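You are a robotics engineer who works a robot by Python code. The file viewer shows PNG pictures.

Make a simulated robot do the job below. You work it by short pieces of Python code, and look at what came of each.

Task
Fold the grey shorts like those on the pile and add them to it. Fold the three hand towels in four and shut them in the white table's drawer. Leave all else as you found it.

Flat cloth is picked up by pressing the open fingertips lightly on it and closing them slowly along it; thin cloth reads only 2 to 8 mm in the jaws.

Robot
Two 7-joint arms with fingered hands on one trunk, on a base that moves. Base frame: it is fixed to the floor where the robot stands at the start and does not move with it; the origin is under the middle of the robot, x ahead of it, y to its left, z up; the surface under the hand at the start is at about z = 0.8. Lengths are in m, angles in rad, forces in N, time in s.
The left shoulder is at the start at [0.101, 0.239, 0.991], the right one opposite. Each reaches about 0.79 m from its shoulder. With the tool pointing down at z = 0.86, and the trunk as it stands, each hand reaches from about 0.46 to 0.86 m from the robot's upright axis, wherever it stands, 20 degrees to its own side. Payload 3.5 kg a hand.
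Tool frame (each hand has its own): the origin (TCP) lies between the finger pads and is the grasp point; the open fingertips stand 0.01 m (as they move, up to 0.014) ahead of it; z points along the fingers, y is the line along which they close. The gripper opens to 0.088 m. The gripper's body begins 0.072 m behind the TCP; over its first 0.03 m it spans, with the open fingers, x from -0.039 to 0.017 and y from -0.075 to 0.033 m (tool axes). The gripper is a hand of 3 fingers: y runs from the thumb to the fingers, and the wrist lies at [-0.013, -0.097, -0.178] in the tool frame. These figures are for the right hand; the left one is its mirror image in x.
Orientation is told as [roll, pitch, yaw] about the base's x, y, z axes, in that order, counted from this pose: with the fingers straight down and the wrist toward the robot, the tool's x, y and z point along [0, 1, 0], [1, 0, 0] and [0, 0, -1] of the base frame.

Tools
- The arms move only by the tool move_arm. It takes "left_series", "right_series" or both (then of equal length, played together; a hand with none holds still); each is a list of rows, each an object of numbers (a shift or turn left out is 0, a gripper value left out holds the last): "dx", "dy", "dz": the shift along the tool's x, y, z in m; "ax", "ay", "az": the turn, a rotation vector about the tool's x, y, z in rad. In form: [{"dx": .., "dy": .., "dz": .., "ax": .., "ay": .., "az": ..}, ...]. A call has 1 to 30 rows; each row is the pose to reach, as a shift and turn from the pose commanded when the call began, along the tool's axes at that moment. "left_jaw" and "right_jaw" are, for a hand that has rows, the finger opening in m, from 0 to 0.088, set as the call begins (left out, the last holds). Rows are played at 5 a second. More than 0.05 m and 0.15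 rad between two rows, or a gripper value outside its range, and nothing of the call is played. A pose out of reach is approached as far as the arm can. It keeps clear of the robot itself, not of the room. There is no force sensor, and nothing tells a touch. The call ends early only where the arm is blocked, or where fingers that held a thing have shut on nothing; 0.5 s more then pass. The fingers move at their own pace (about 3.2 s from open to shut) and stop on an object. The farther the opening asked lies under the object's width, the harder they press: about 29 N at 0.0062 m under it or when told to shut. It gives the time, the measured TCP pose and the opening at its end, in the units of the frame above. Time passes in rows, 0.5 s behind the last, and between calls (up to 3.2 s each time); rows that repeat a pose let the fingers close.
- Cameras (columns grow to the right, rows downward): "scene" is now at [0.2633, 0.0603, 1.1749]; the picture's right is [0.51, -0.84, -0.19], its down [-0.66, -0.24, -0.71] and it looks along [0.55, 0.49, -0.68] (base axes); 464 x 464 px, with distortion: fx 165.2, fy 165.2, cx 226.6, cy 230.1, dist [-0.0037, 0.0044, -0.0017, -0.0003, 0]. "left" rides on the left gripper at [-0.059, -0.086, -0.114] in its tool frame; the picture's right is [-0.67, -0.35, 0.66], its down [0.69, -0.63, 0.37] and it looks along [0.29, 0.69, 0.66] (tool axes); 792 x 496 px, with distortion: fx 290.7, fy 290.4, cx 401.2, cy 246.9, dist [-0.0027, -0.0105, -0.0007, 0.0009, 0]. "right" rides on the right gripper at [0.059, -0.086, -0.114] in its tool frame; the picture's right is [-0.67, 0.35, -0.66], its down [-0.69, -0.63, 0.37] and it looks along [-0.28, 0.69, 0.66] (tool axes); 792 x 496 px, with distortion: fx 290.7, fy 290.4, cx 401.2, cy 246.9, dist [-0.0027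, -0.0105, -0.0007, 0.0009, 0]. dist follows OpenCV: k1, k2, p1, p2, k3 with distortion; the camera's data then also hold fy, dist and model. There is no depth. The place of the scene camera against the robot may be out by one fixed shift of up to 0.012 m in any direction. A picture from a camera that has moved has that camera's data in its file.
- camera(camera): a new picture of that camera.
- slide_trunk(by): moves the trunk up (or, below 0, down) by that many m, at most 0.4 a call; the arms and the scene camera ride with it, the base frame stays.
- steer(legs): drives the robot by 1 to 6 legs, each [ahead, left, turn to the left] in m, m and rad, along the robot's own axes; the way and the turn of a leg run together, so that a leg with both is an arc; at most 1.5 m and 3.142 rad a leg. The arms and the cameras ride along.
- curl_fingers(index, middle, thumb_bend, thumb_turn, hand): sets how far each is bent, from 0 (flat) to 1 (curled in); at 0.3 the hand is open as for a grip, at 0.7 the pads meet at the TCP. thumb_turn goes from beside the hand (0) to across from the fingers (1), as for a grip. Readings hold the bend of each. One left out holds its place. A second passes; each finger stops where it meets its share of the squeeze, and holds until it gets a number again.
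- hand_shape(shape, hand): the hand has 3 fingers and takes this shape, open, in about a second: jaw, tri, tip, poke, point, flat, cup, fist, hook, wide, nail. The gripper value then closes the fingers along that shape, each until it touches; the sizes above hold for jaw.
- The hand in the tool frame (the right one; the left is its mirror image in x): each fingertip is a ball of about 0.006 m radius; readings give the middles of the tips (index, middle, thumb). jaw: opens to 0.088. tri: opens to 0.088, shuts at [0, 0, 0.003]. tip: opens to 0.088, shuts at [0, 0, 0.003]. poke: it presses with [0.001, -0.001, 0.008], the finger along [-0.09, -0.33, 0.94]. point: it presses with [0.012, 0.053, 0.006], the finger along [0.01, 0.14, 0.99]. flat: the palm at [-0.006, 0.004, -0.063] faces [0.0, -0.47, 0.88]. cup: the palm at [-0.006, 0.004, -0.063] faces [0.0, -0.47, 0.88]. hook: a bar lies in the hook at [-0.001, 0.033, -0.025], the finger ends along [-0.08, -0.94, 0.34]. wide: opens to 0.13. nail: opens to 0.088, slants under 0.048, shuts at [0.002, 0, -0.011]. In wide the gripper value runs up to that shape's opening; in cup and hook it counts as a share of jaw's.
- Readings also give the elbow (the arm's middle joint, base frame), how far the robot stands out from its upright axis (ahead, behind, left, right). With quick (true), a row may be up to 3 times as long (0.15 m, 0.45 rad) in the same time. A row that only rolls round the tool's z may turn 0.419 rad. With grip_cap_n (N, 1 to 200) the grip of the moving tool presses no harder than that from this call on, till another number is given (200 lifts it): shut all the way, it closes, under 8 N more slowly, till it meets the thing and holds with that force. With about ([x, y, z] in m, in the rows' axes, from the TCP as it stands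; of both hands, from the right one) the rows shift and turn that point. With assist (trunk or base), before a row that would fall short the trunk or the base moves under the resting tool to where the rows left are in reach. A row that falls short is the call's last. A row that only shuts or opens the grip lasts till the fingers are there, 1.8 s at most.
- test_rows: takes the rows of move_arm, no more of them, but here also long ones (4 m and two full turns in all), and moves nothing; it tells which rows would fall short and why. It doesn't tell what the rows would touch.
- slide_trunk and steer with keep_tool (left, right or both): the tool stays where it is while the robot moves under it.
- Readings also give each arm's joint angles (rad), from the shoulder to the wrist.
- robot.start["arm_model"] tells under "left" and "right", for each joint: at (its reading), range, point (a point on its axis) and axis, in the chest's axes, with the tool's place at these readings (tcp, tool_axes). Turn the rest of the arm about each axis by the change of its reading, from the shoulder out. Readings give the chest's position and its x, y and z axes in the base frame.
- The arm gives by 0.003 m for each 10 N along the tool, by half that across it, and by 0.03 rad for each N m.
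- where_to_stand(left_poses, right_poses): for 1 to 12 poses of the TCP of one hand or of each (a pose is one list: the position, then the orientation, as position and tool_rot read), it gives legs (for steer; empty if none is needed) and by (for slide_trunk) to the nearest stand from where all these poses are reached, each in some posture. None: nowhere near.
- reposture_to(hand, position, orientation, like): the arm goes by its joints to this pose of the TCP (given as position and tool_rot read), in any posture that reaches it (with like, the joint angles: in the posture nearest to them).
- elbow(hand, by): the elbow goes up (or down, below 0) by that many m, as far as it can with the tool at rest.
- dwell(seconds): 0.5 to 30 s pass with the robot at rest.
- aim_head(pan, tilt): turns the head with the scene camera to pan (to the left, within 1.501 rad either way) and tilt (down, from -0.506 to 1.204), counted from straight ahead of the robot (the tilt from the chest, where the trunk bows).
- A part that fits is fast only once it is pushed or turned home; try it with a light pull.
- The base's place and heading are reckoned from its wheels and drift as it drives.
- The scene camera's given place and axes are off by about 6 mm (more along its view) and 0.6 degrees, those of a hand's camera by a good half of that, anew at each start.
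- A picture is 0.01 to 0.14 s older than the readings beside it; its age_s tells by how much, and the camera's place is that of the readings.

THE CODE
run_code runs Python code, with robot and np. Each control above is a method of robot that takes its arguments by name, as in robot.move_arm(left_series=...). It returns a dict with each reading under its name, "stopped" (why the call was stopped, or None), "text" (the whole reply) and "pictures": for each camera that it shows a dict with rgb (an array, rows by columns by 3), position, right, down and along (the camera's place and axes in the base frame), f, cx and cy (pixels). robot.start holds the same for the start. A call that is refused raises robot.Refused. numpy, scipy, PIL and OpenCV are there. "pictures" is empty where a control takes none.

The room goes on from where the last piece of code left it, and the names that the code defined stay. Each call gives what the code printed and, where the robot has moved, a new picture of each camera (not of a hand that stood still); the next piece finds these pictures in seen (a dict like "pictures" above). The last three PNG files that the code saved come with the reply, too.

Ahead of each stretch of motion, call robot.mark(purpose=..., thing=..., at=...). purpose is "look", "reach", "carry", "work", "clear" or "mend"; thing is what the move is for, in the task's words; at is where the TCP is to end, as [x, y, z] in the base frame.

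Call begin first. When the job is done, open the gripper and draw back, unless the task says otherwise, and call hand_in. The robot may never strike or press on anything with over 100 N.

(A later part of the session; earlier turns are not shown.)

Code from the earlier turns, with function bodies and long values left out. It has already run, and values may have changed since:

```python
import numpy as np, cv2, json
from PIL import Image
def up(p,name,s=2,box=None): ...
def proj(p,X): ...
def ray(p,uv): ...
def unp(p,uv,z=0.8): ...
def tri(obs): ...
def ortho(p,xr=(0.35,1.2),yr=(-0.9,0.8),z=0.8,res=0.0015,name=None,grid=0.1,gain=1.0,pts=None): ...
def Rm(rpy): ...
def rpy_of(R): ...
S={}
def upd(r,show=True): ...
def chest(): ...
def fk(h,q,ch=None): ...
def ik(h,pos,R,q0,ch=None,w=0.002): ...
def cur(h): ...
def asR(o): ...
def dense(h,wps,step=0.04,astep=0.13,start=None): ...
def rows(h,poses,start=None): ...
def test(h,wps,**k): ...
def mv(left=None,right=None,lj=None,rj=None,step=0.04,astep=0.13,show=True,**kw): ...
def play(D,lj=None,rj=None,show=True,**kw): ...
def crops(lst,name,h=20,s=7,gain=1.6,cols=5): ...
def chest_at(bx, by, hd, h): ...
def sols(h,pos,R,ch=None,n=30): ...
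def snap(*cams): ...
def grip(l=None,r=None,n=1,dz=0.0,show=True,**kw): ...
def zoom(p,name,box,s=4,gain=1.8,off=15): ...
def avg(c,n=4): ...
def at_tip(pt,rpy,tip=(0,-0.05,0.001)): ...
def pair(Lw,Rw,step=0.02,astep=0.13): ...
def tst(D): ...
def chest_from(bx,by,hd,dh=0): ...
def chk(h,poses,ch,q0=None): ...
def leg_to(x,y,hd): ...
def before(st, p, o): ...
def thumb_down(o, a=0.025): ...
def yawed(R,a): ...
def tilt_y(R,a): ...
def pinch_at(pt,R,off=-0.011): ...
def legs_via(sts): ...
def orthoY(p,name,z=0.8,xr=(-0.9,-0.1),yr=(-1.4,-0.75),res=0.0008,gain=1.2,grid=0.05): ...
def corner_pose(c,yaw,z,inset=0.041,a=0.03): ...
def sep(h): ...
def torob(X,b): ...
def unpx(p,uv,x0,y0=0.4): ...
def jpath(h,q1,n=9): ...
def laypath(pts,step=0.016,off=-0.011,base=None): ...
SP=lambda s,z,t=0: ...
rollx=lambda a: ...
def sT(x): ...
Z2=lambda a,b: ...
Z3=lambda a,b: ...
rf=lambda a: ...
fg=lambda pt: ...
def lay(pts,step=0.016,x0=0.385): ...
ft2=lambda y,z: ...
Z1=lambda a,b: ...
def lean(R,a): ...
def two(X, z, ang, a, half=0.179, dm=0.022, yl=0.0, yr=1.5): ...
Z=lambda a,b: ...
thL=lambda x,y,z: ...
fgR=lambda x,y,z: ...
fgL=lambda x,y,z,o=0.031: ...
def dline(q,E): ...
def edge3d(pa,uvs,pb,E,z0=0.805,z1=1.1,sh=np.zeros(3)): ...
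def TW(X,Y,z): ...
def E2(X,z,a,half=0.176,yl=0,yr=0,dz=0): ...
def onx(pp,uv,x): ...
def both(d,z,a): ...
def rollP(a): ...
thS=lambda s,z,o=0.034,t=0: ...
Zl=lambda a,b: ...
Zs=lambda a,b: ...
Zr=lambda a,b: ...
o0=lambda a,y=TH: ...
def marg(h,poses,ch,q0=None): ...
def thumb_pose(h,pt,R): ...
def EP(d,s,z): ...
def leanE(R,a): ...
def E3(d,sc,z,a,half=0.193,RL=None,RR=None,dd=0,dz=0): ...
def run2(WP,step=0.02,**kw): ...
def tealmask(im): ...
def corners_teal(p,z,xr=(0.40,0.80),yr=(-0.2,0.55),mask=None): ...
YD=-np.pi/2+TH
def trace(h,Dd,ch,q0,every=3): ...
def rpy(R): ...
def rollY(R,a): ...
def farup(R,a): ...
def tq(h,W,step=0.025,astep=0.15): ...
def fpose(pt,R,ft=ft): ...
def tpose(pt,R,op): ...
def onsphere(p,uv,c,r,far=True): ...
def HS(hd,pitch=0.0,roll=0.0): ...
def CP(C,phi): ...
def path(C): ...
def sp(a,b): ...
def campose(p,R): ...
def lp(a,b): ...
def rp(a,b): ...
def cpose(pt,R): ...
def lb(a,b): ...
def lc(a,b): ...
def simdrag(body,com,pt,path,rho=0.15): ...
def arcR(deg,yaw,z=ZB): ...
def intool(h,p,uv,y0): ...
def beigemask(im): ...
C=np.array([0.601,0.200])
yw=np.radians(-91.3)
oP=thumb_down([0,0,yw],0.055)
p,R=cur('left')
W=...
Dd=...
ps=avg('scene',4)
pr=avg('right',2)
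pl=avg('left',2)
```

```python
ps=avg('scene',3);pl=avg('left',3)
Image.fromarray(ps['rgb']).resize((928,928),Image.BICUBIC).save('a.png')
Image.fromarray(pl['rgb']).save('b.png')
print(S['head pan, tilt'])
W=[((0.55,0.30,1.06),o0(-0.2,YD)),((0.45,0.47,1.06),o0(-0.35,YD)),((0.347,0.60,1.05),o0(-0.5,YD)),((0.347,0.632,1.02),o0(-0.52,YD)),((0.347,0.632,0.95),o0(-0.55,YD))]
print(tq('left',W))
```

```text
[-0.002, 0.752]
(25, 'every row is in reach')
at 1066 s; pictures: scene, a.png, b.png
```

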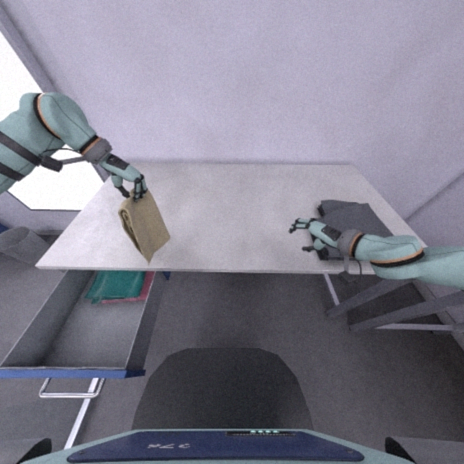

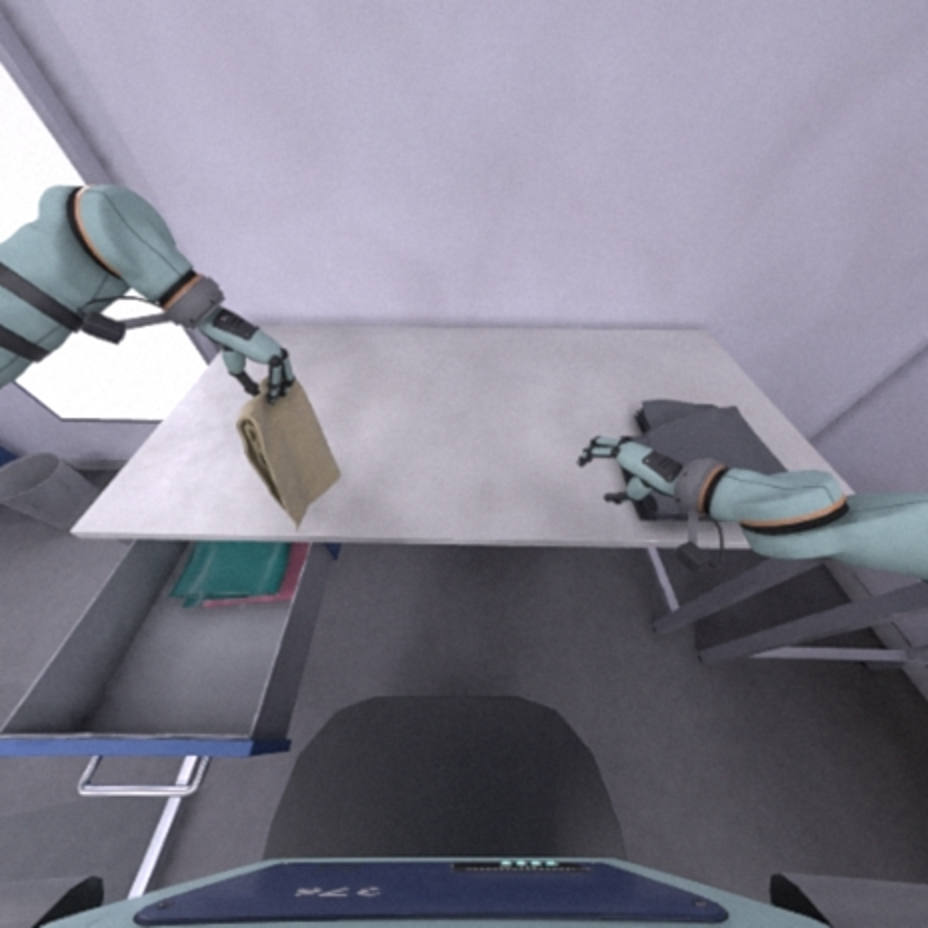

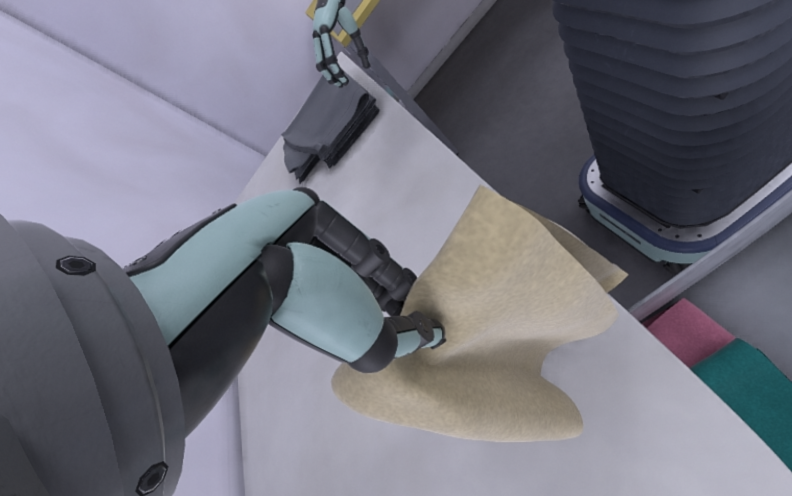

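```python
robot.mark(purpose='carry',thing='beige hand towel',at=[0.335,0.317,0.68])
r=play({'left':dense('left',W,0.022)})
ps=avg('scene',3);pl=avg('left',3)
Image.fromarray(ps['rgb']).resize((928,928),Image.BICUBIC).save('a.png')
Image.fromarray(pl['rgb']).save('b.png')
```

```text
t 1072.5 stopped None
  left [0.3479, 0.6337, 0.949] [0.0, 0.546, -1.623] gap 0.0 q [0.698, 2.112, -1.279, 1.539, -1.206, 1.262, 0.646] elb [0.144, 0.486, 1.288]
  right [0.5183, -0.2504, 0.9599] [0.004, -0.452, 0.593] gap 0.0476 q [0.869, 1.655, -1.117, 2.367, 0.227, -0.41, 1.508] elb [0.216, -0.556, 1.191]
  base [0.0788, -0.0263, -0.019] trunk [-0.237, 0.217] chest [0.0905, -0.025, 1.1609] [0.9917, -0.017, -0.1271] out [0.48, 0.26, 0.71, 0.6]
at 1073 s; pictures: scene, left, a.png, b.png
```

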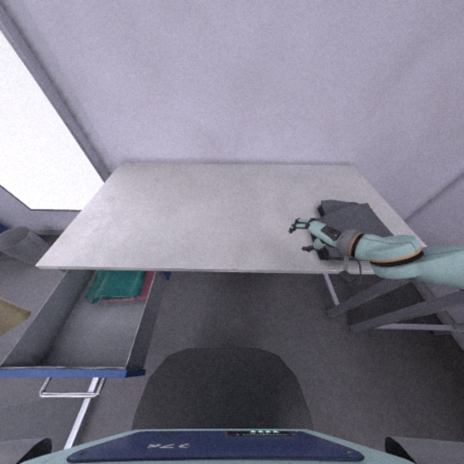

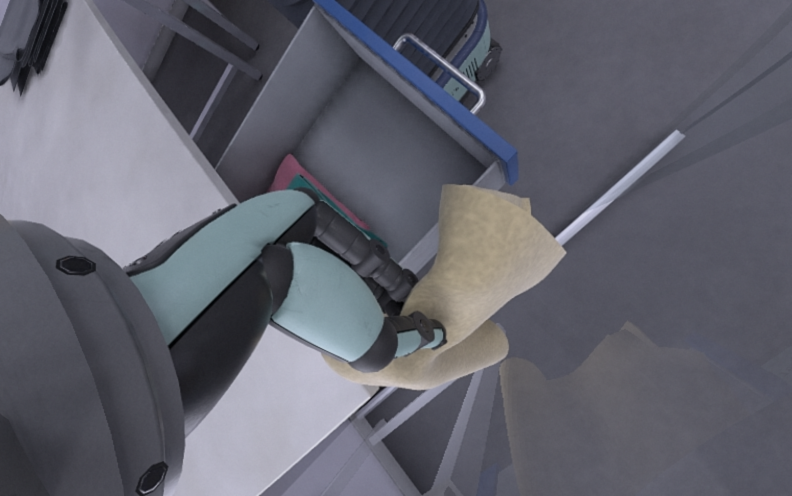

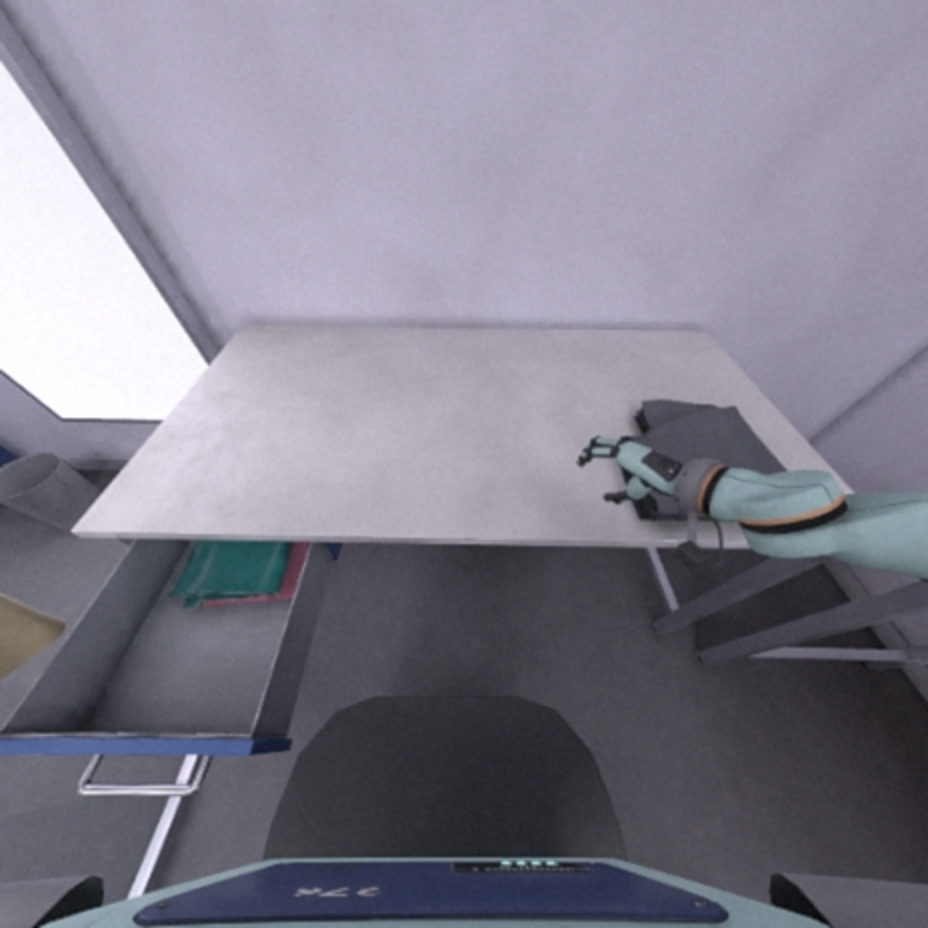

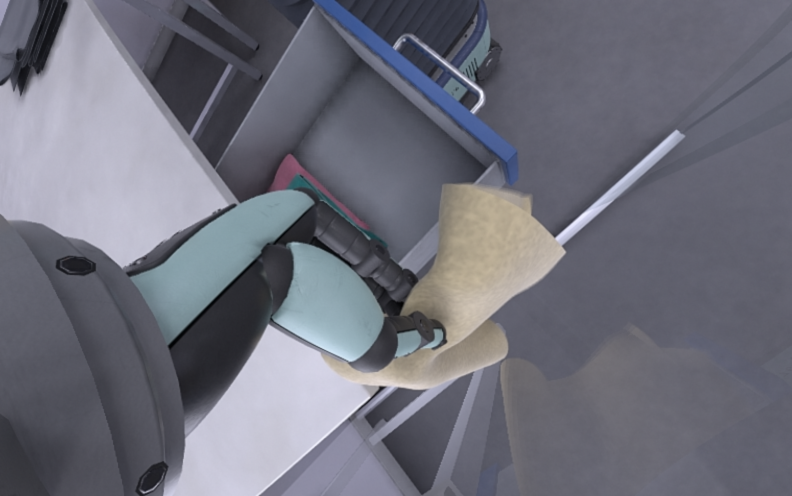

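```python
W=[((0.345,0.60,0.935),o0(-0.55,YD)),((0.343,0.545,0.905),o0(-0.56,YD)),((0.340,0.48,0.85),o0(-0.58,YD)),((0.338,0.425,0.795),o0(-0.6,YD)),((0.336,0.375,0.755),o0(-0.62,YD))]
print(tq('left',W))
r=play({'left':dense('left',W,0.014)})
ps=avg('scene',3);pl=avg('left',3)
zoom(ps,'a.png',(0,230,200,420),5,1.5,10)
Image.fromarray(pl['rgb']).save('b.png')
```

```text
(16, 'every row is in reach')
t 1080.7 stopped None
  left [0.3368, 0.3756, 0.754] [0.0, 0.625, -1.618] gap 0.0 q [0.583, 1.613, -1.304, 2.204, -2.377, 0.981, 2.239] elb [0.212, 0.507, 1.155]
  right [0.5186, -0.2508, 0.9596] [0.005, -0.452, 0.593] gap 0.0476 q [0.869, 1.656, -1.115, 2.368, 0.229, -0.41, 1.508] elb [0.216, -0.556, 1.191]
  base [0.0787, -0.0263, -0.019] trunk [-0.237, 0.217] chest [0.091, -0.0255, 1.1604] [0.9916, -0.0169, -0.128] out [0.48, 0.26, 0.61, 0.6]
at 1081 s; pictures: scene, left, a.png, b.png
```

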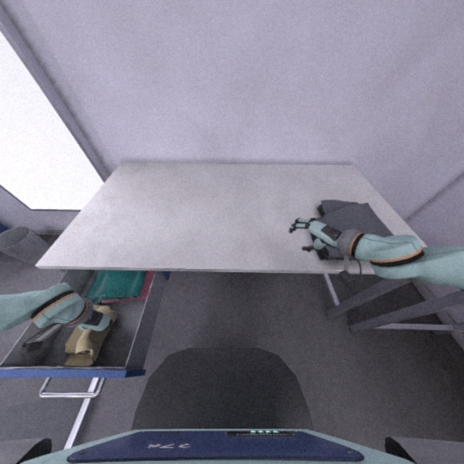

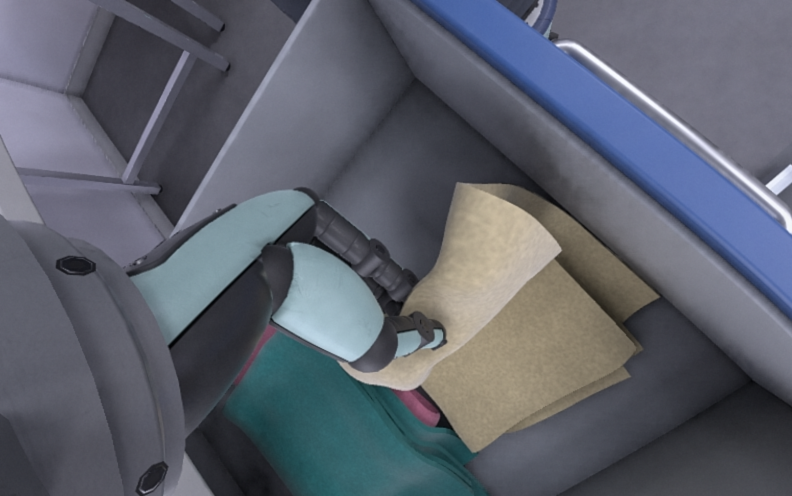

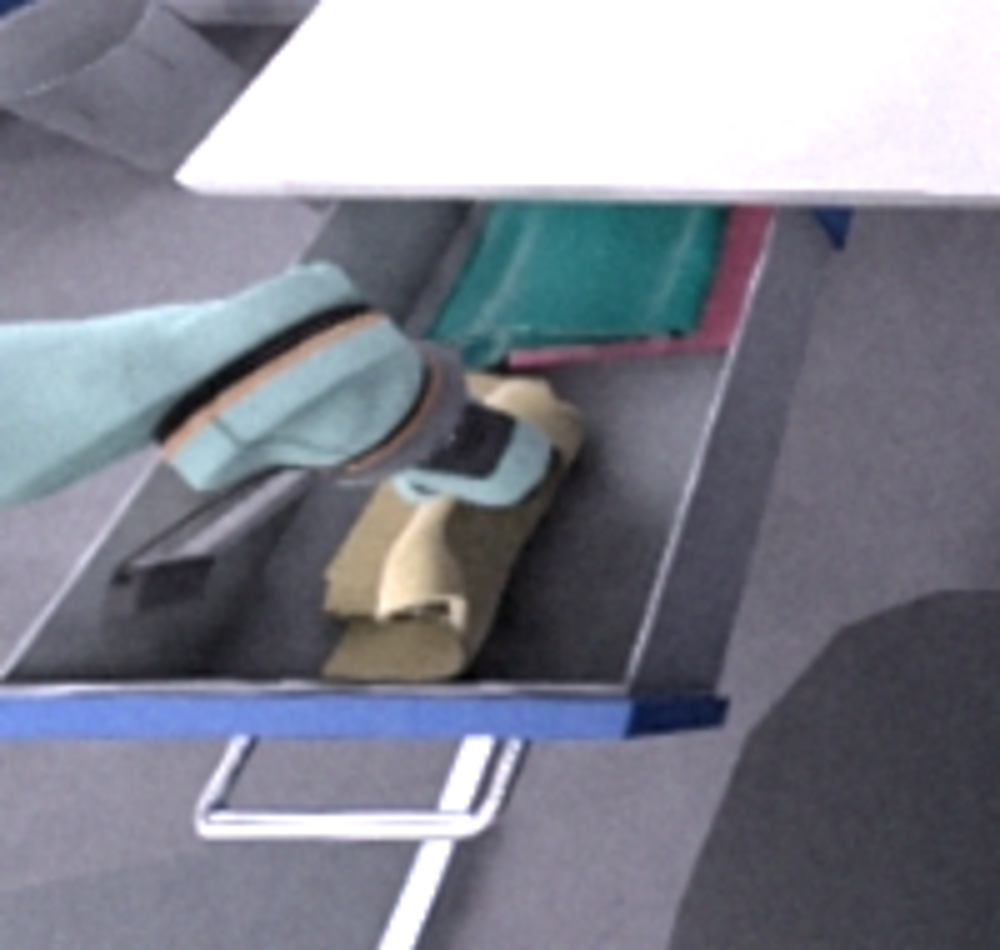

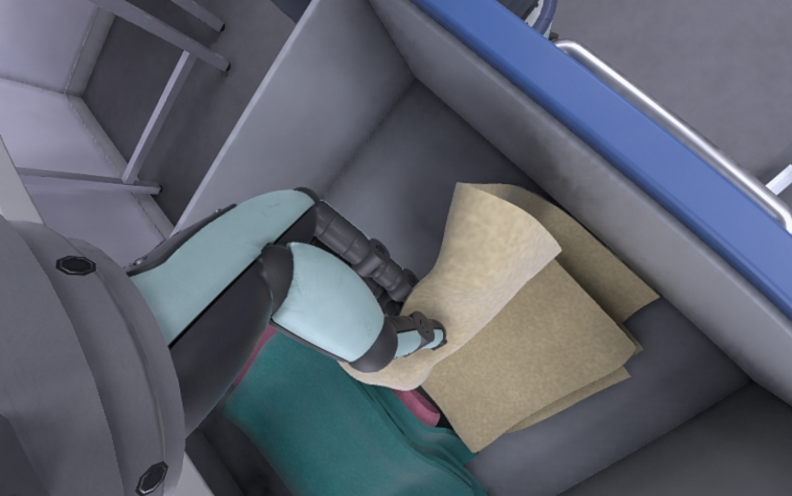

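```python
ortho(pl,(0.18,0.52),(0.2,0.6),z=0.655,res=0.0005,name='a.png',grid=0.05,gain=1.4)
zoom(pl,'b.png',(320,150,700,490),3,1.5,10)
for uv in [(475,453),(637,350),(630,376),(660,296),(461,184),(562,250)]:
    print(uv,[unp(pl,uv,z).round(3) for z in (0.65,0.67)])
```

```text
(475, 453) [array([[0.437, 0.505, 0.65 ]]), array([[0.424, 0.495, 0.67 ]])]
(637, 350) [array([[0.28 , 0.514, 0.65 ]]), array([[0.28 , 0.503, 0.67 ]])]
(630, 376) [array([[0.298, 0.525, 0.65 ]]), array([[0.296, 0.514, 0.67 ]])]
(660, 296) [array([[0.243, 0.494, 0.65 ]]), array([[0.246, 0.486, 0.67 ]])]
(461, 184) [array([[0.276, 0.335, 0.65 ]]), array([[0.276, 0.339, 0.67 ]])]
(562, 250) [array([[0.263, 0.428, 0.65 ]]), array([[0.264, 0.424, 0.67 ]])]
at 1081 s; pictures: a.png, b.png
```

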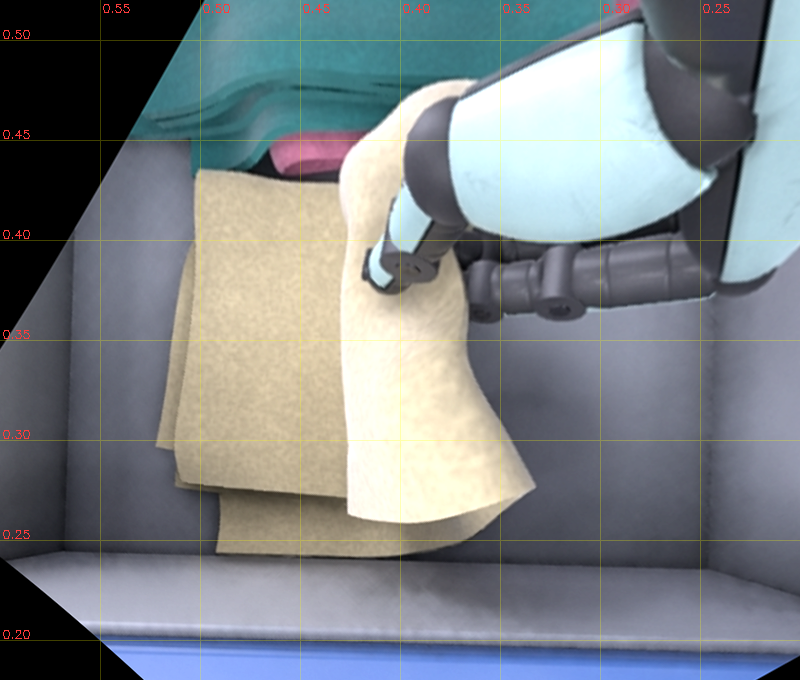

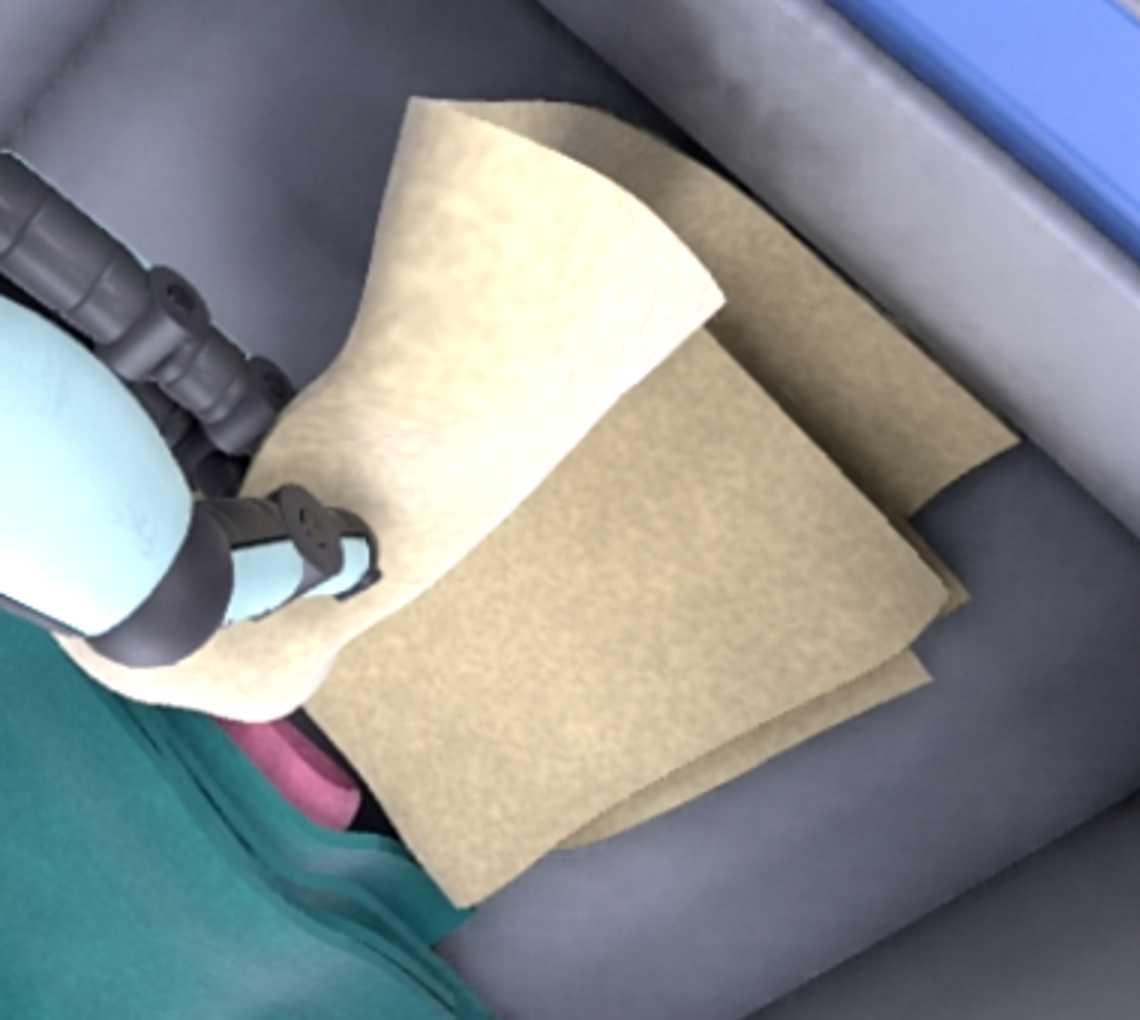

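```python
W=[((0.338,0.345,0.728),o0(-0.62,YD)),((0.340,0.322,0.705),o0(-0.62,YD))]
print(tq('left',W))
r=play({'left':dense('left',W,0.012)})
ps=avg('scene',3);pl=avg('left',3)
zoom(ps,'c.png',(0,230,200,420),5,1.5,10)
ortho(pl,(0.18,0.52),(0.2,0.6),z=0.655,res=0.0005,name='a.png',grid=0.05,gain=1.4)
zoom(pl,'b.png',(320,100,792,496),2.4,1.5,10)
```

```text
(4, 'every row is in reach')
t 1082.7 stopped None
  left [0.3394, 0.3218, 0.705] [-0.002, 0.625, -1.618] gap 0.0 q [0.564, 1.363, -1.319, 2.133, -2.599, 1.112, 2.361] elb [0.237, 0.491, 1.086]
  right [0.5185, -0.251, 0.9597] [0.005, -0.454, 0.593] gap 0.0476 q [0.869, 1.656, -1.115, 2.368, 0.229, -0.41, 1.51] elb [0.216, -0.556, 1.191]
  base [0.0788, -0.0263, -0.019] trunk [-0.237, 0.217] chest [0.0911, -0.0257, 1.1603] [0.9916, -0.0169, -0.128] out [0.48, 0.26, 0.59, 0.6]
at 1083 s; pictures: scene, left, c.png, a.png, b.png
```

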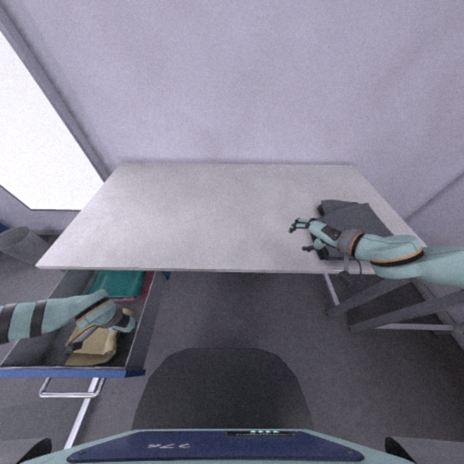

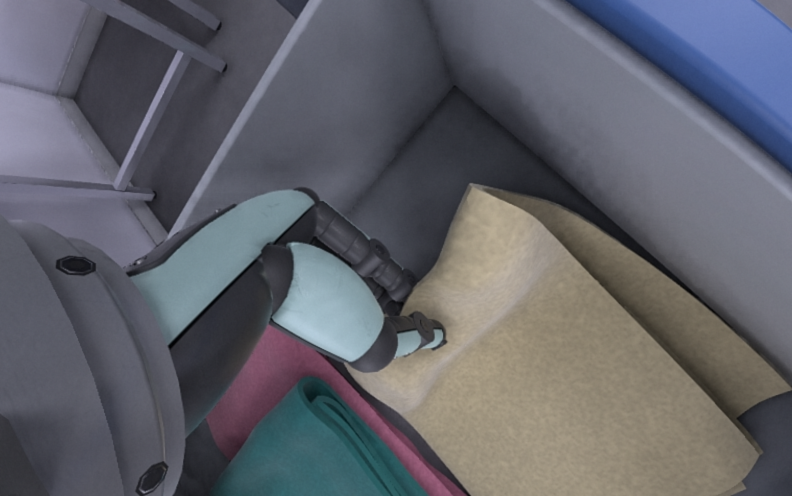

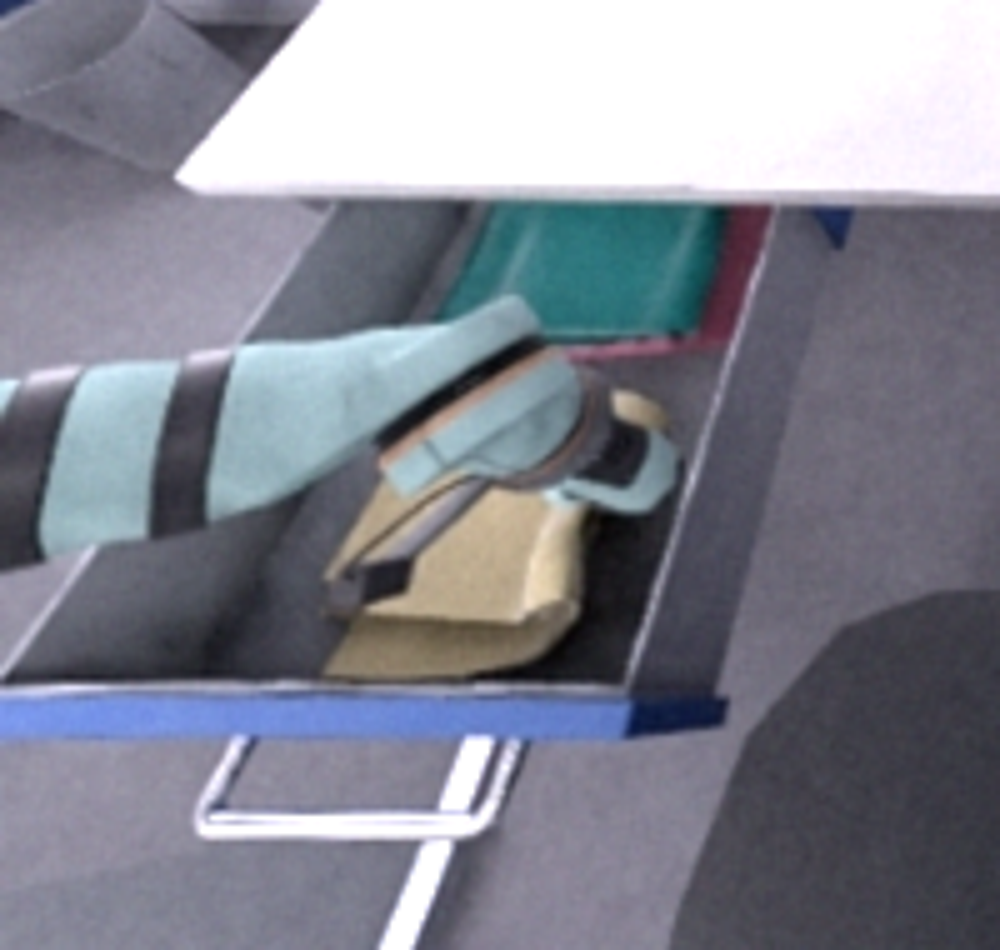

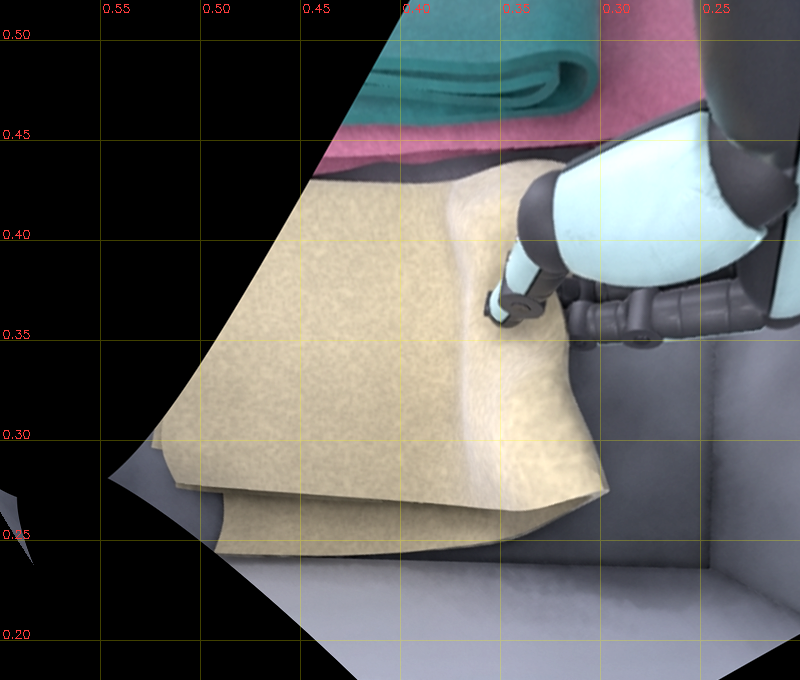

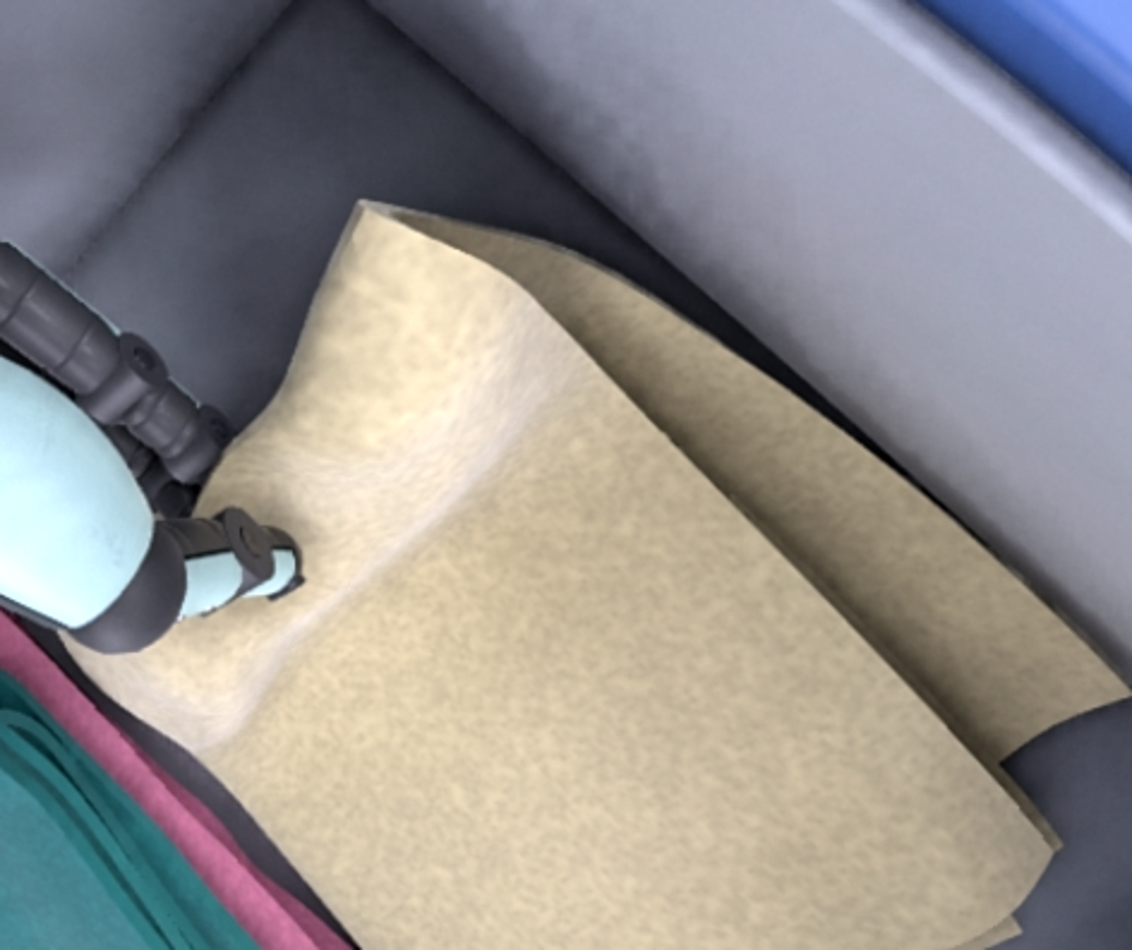

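```python
pl=avg('left',8)
zoom(pl,'a.png',(450,160,680,310),5,2.2,20)
zoom(pl,'b.png',(620,290,792,496),5,2.2,20)
ps=avg('scene',10)
zoom(ps,'c.png',(50,300,140,380),11,2.2,15)
```

```text
at 1083 s; pictures: a.png, b.png, c.png
```

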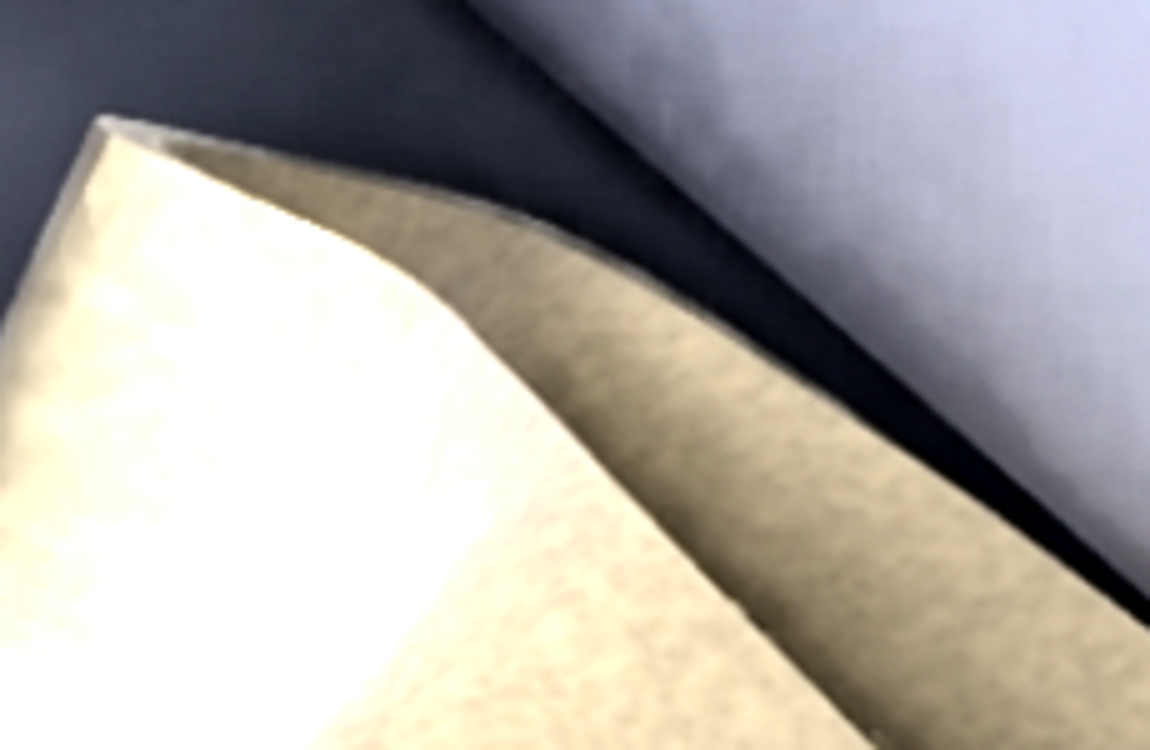

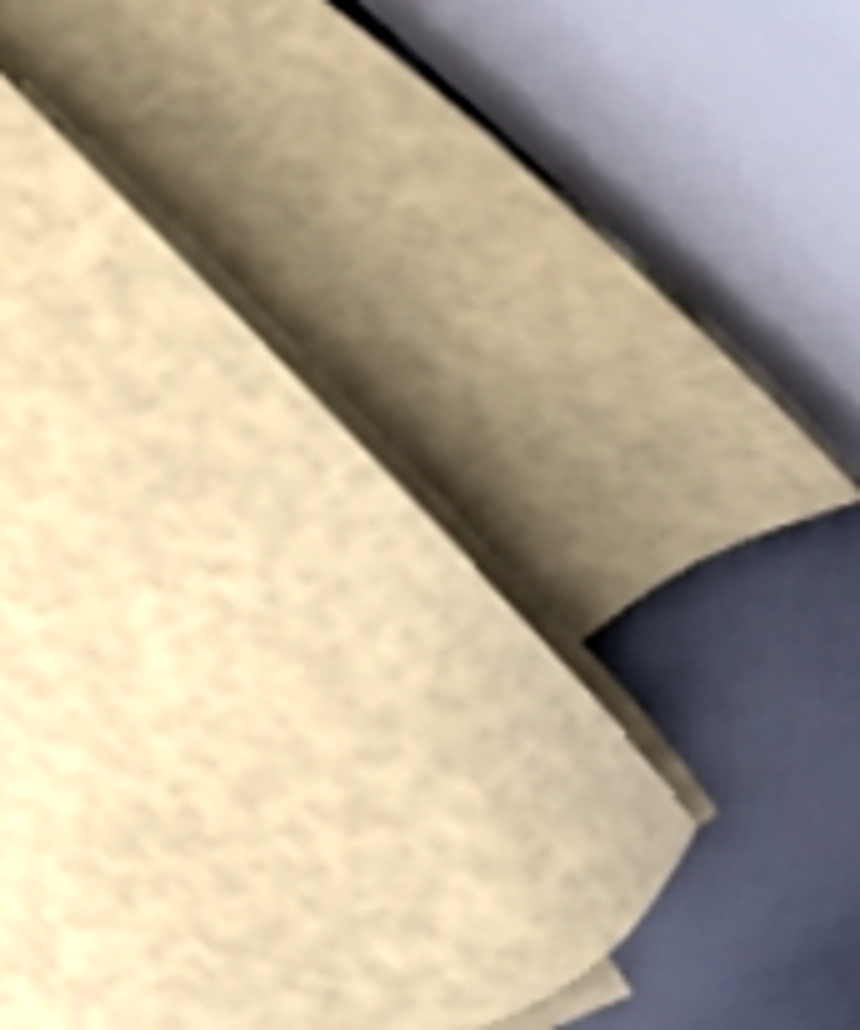

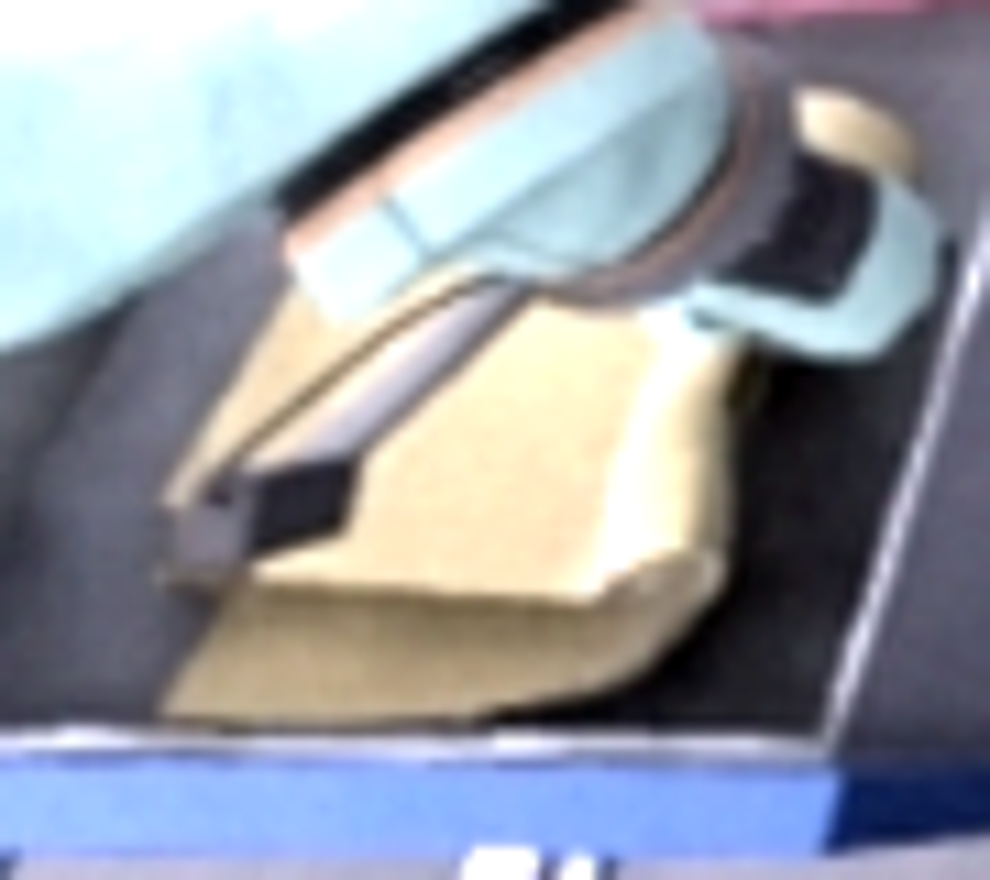

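```python
x=0.329
W=[((0.332,0.314,0.692),o0(-0.62,YD)),((x,0.312,0.68),o0(-0.62,YD))]
r=play({'left':dense('left',W,0.008)})
pl=avg('left',3);Image.fromarray(pl['rgb']).save('a.png')
W2=[((x,0.303,0.682),o0(-0.35,YD)),((x,0.297,0.69),o0(-0.1,YD)),((x,0.298,0.75),o0(0,YD)),((x,0.33,0.84),o0(-0.25,YD))]
print(tq('left',W2))
```

```text
t 1083.9 stopped None
  left [0.3297, 0.3116, 0.6802] [0.003, 0.618, -1.623] gap 0.0 q [0.518, 1.293, -1.33, 2.087, -2.67, 1.096, 2.393] elb [0.235, 0.485, 1.063]
  right [0.5184, -0.251, 0.9597] [0.005, -0.454, 0.593] gap 0.0476 q [0.869, 1.656, -1.115, 2.368, 0.229, -0.41, 1.508] elb [0.216, -0.556, 1.191]
  base [0.0788, -0.0263, -0.019] trunk [-0.237, 0.217] chest [0.0909, -0.0257, 1.1603] [0.9916, -0.0169, -0.1279] out [0.48, 0.26, 0.58, 0.6]
(11, 'every row is in reach')
at 1084 s; pictures: scene, left, a.png
```

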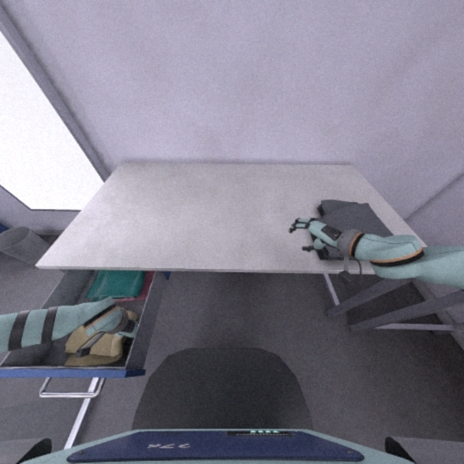

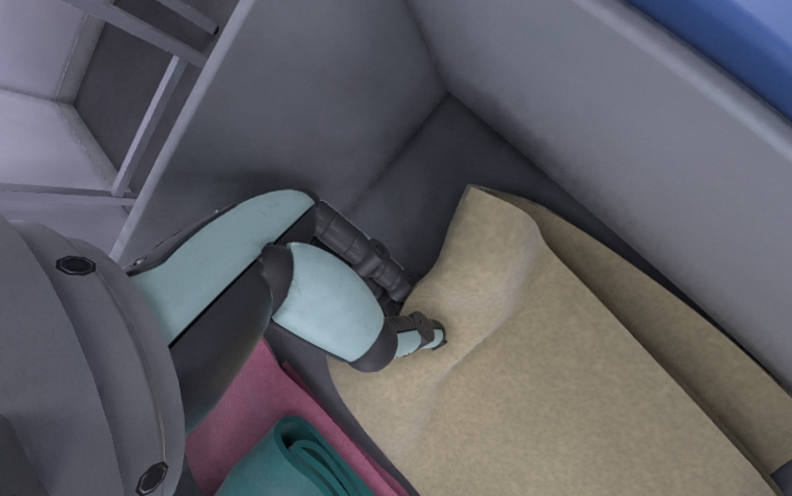

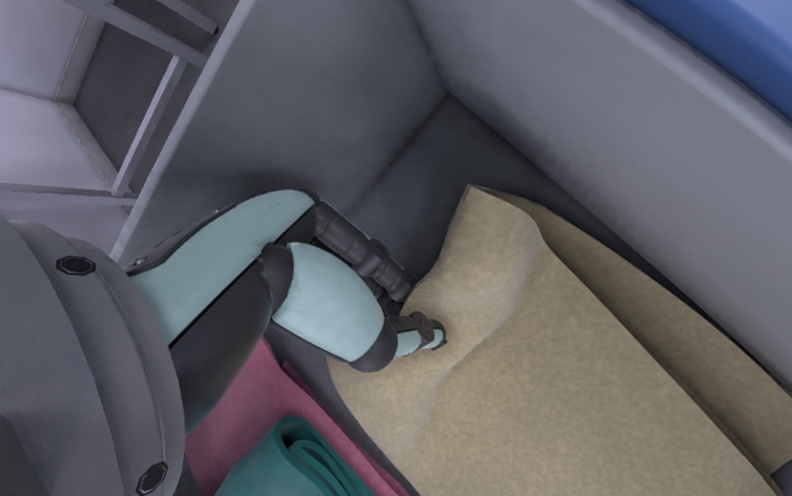

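```python
robot.mark(purpose='clear',thing='beige hand towel',at=[x,0.33,0.84])
grip(l=0.042,n=7,show=False)
W2=[((x,0.303,0.682),o0(-0.35,YD),0.01),((x,0.298,0.69),o0(-0.1,YD),0.01),((x+0.003,0.299,0.75),o0(0,YD),0.015),((x+0.01,0.33,0.83),o0(-0.25,YD),0.025)]
r=play({'left':dense('left',W2,0.012,0.09)})
ps=avg('scene',6);pl=avg('left',4)
zoom(ps,'c.png',(30,250,180,400),6,1.8,10)
ortho(pl,(0.18,0.52),(0.2,0.6),z=0.668,res=0.0005,name='a.png',grid=0.05,gain=1.4)
Image.fromarray(pl['rgb']).save('b.png')
```

```text
t 1089.7 stopped None
  left [0.3386, 0.3303, 0.8305] [0.005, 0.248, -1.618] gap 0.0416 q [0.515, 1.852, -1.107, 2.281, -1.534, 0.735, 1.723] elb [0.182, 0.506, 1.224]
  right [0.5183, -0.2512, 0.9597] [0.005, -0.454, 0.593] gap 0.0476 q [0.866, 1.651, -1.117, 2.363, 0.223, -0.41, 1.51] elb [0.216, -0.556, 1.191]
  base [0.0788, -0.0263, -0.019] trunk [-0.237, 0.217] chest [0.0901, -0.0259, 1.1618] [0.9919, -0.0169, -0.126] out [0.48, 0.26, 0.6, 0.6]
at 1090 s; pictures: scene, left, c.png, a.png, b.png
```

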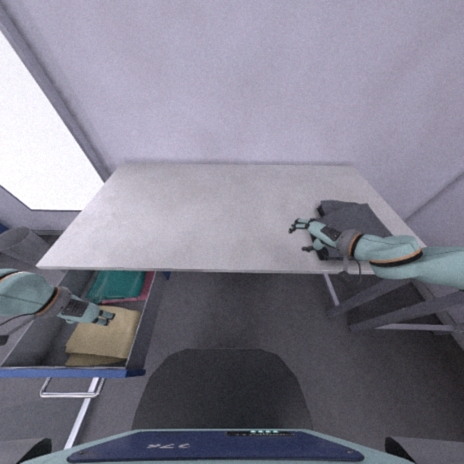

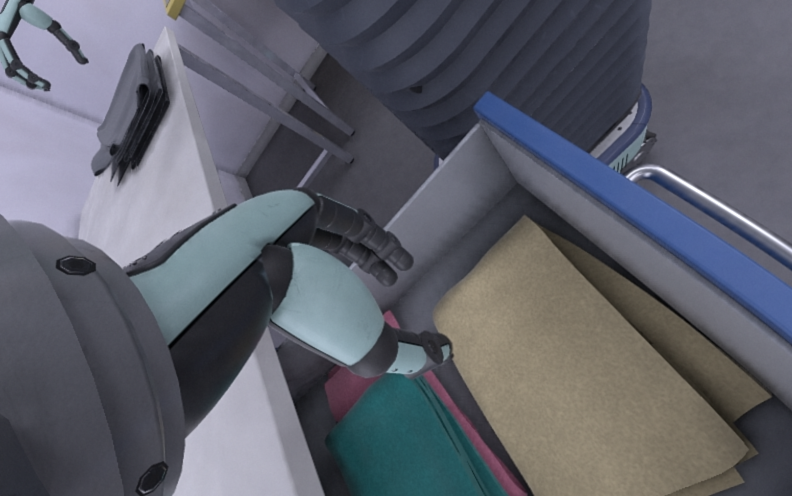

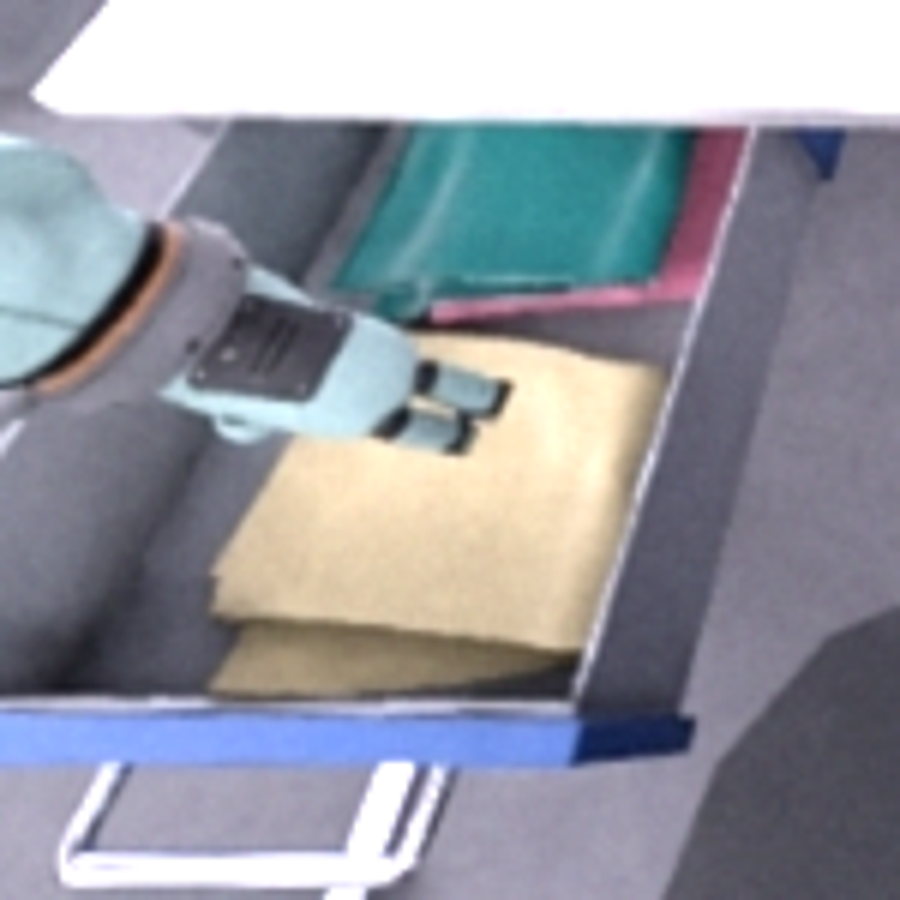

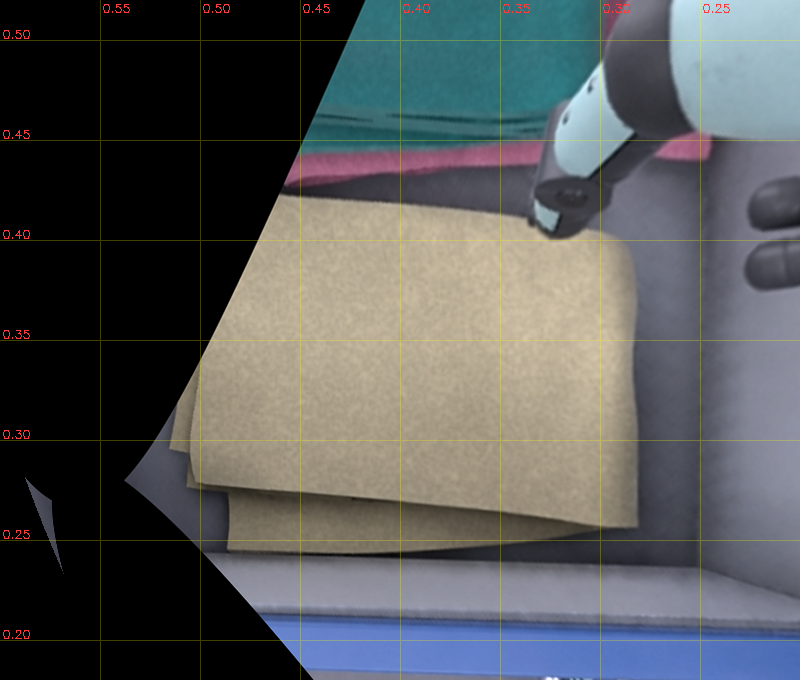

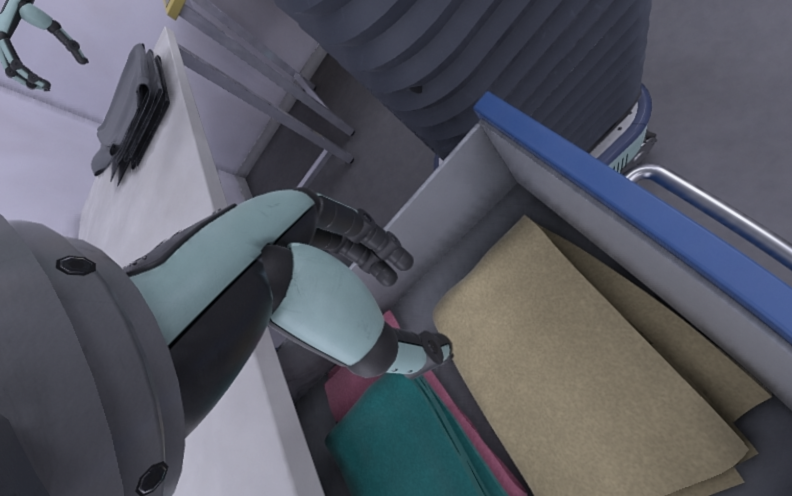

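```python
pl=avg('left',12)
zoom(pl,'a.png',(660,350,792,496),7,2.4,25)
zoom(pl,'b.png',(500,195,700,370),5,2.4,25)
ps=avg('scene',20)
zoom(ps,'c.png',(55,325,135,375),13,2.2,15)
print(pl['position'])
```

```text
[0.2816 0.39   0.9623]
at 1090 s; pictures: a.png, b.png, c.png
```

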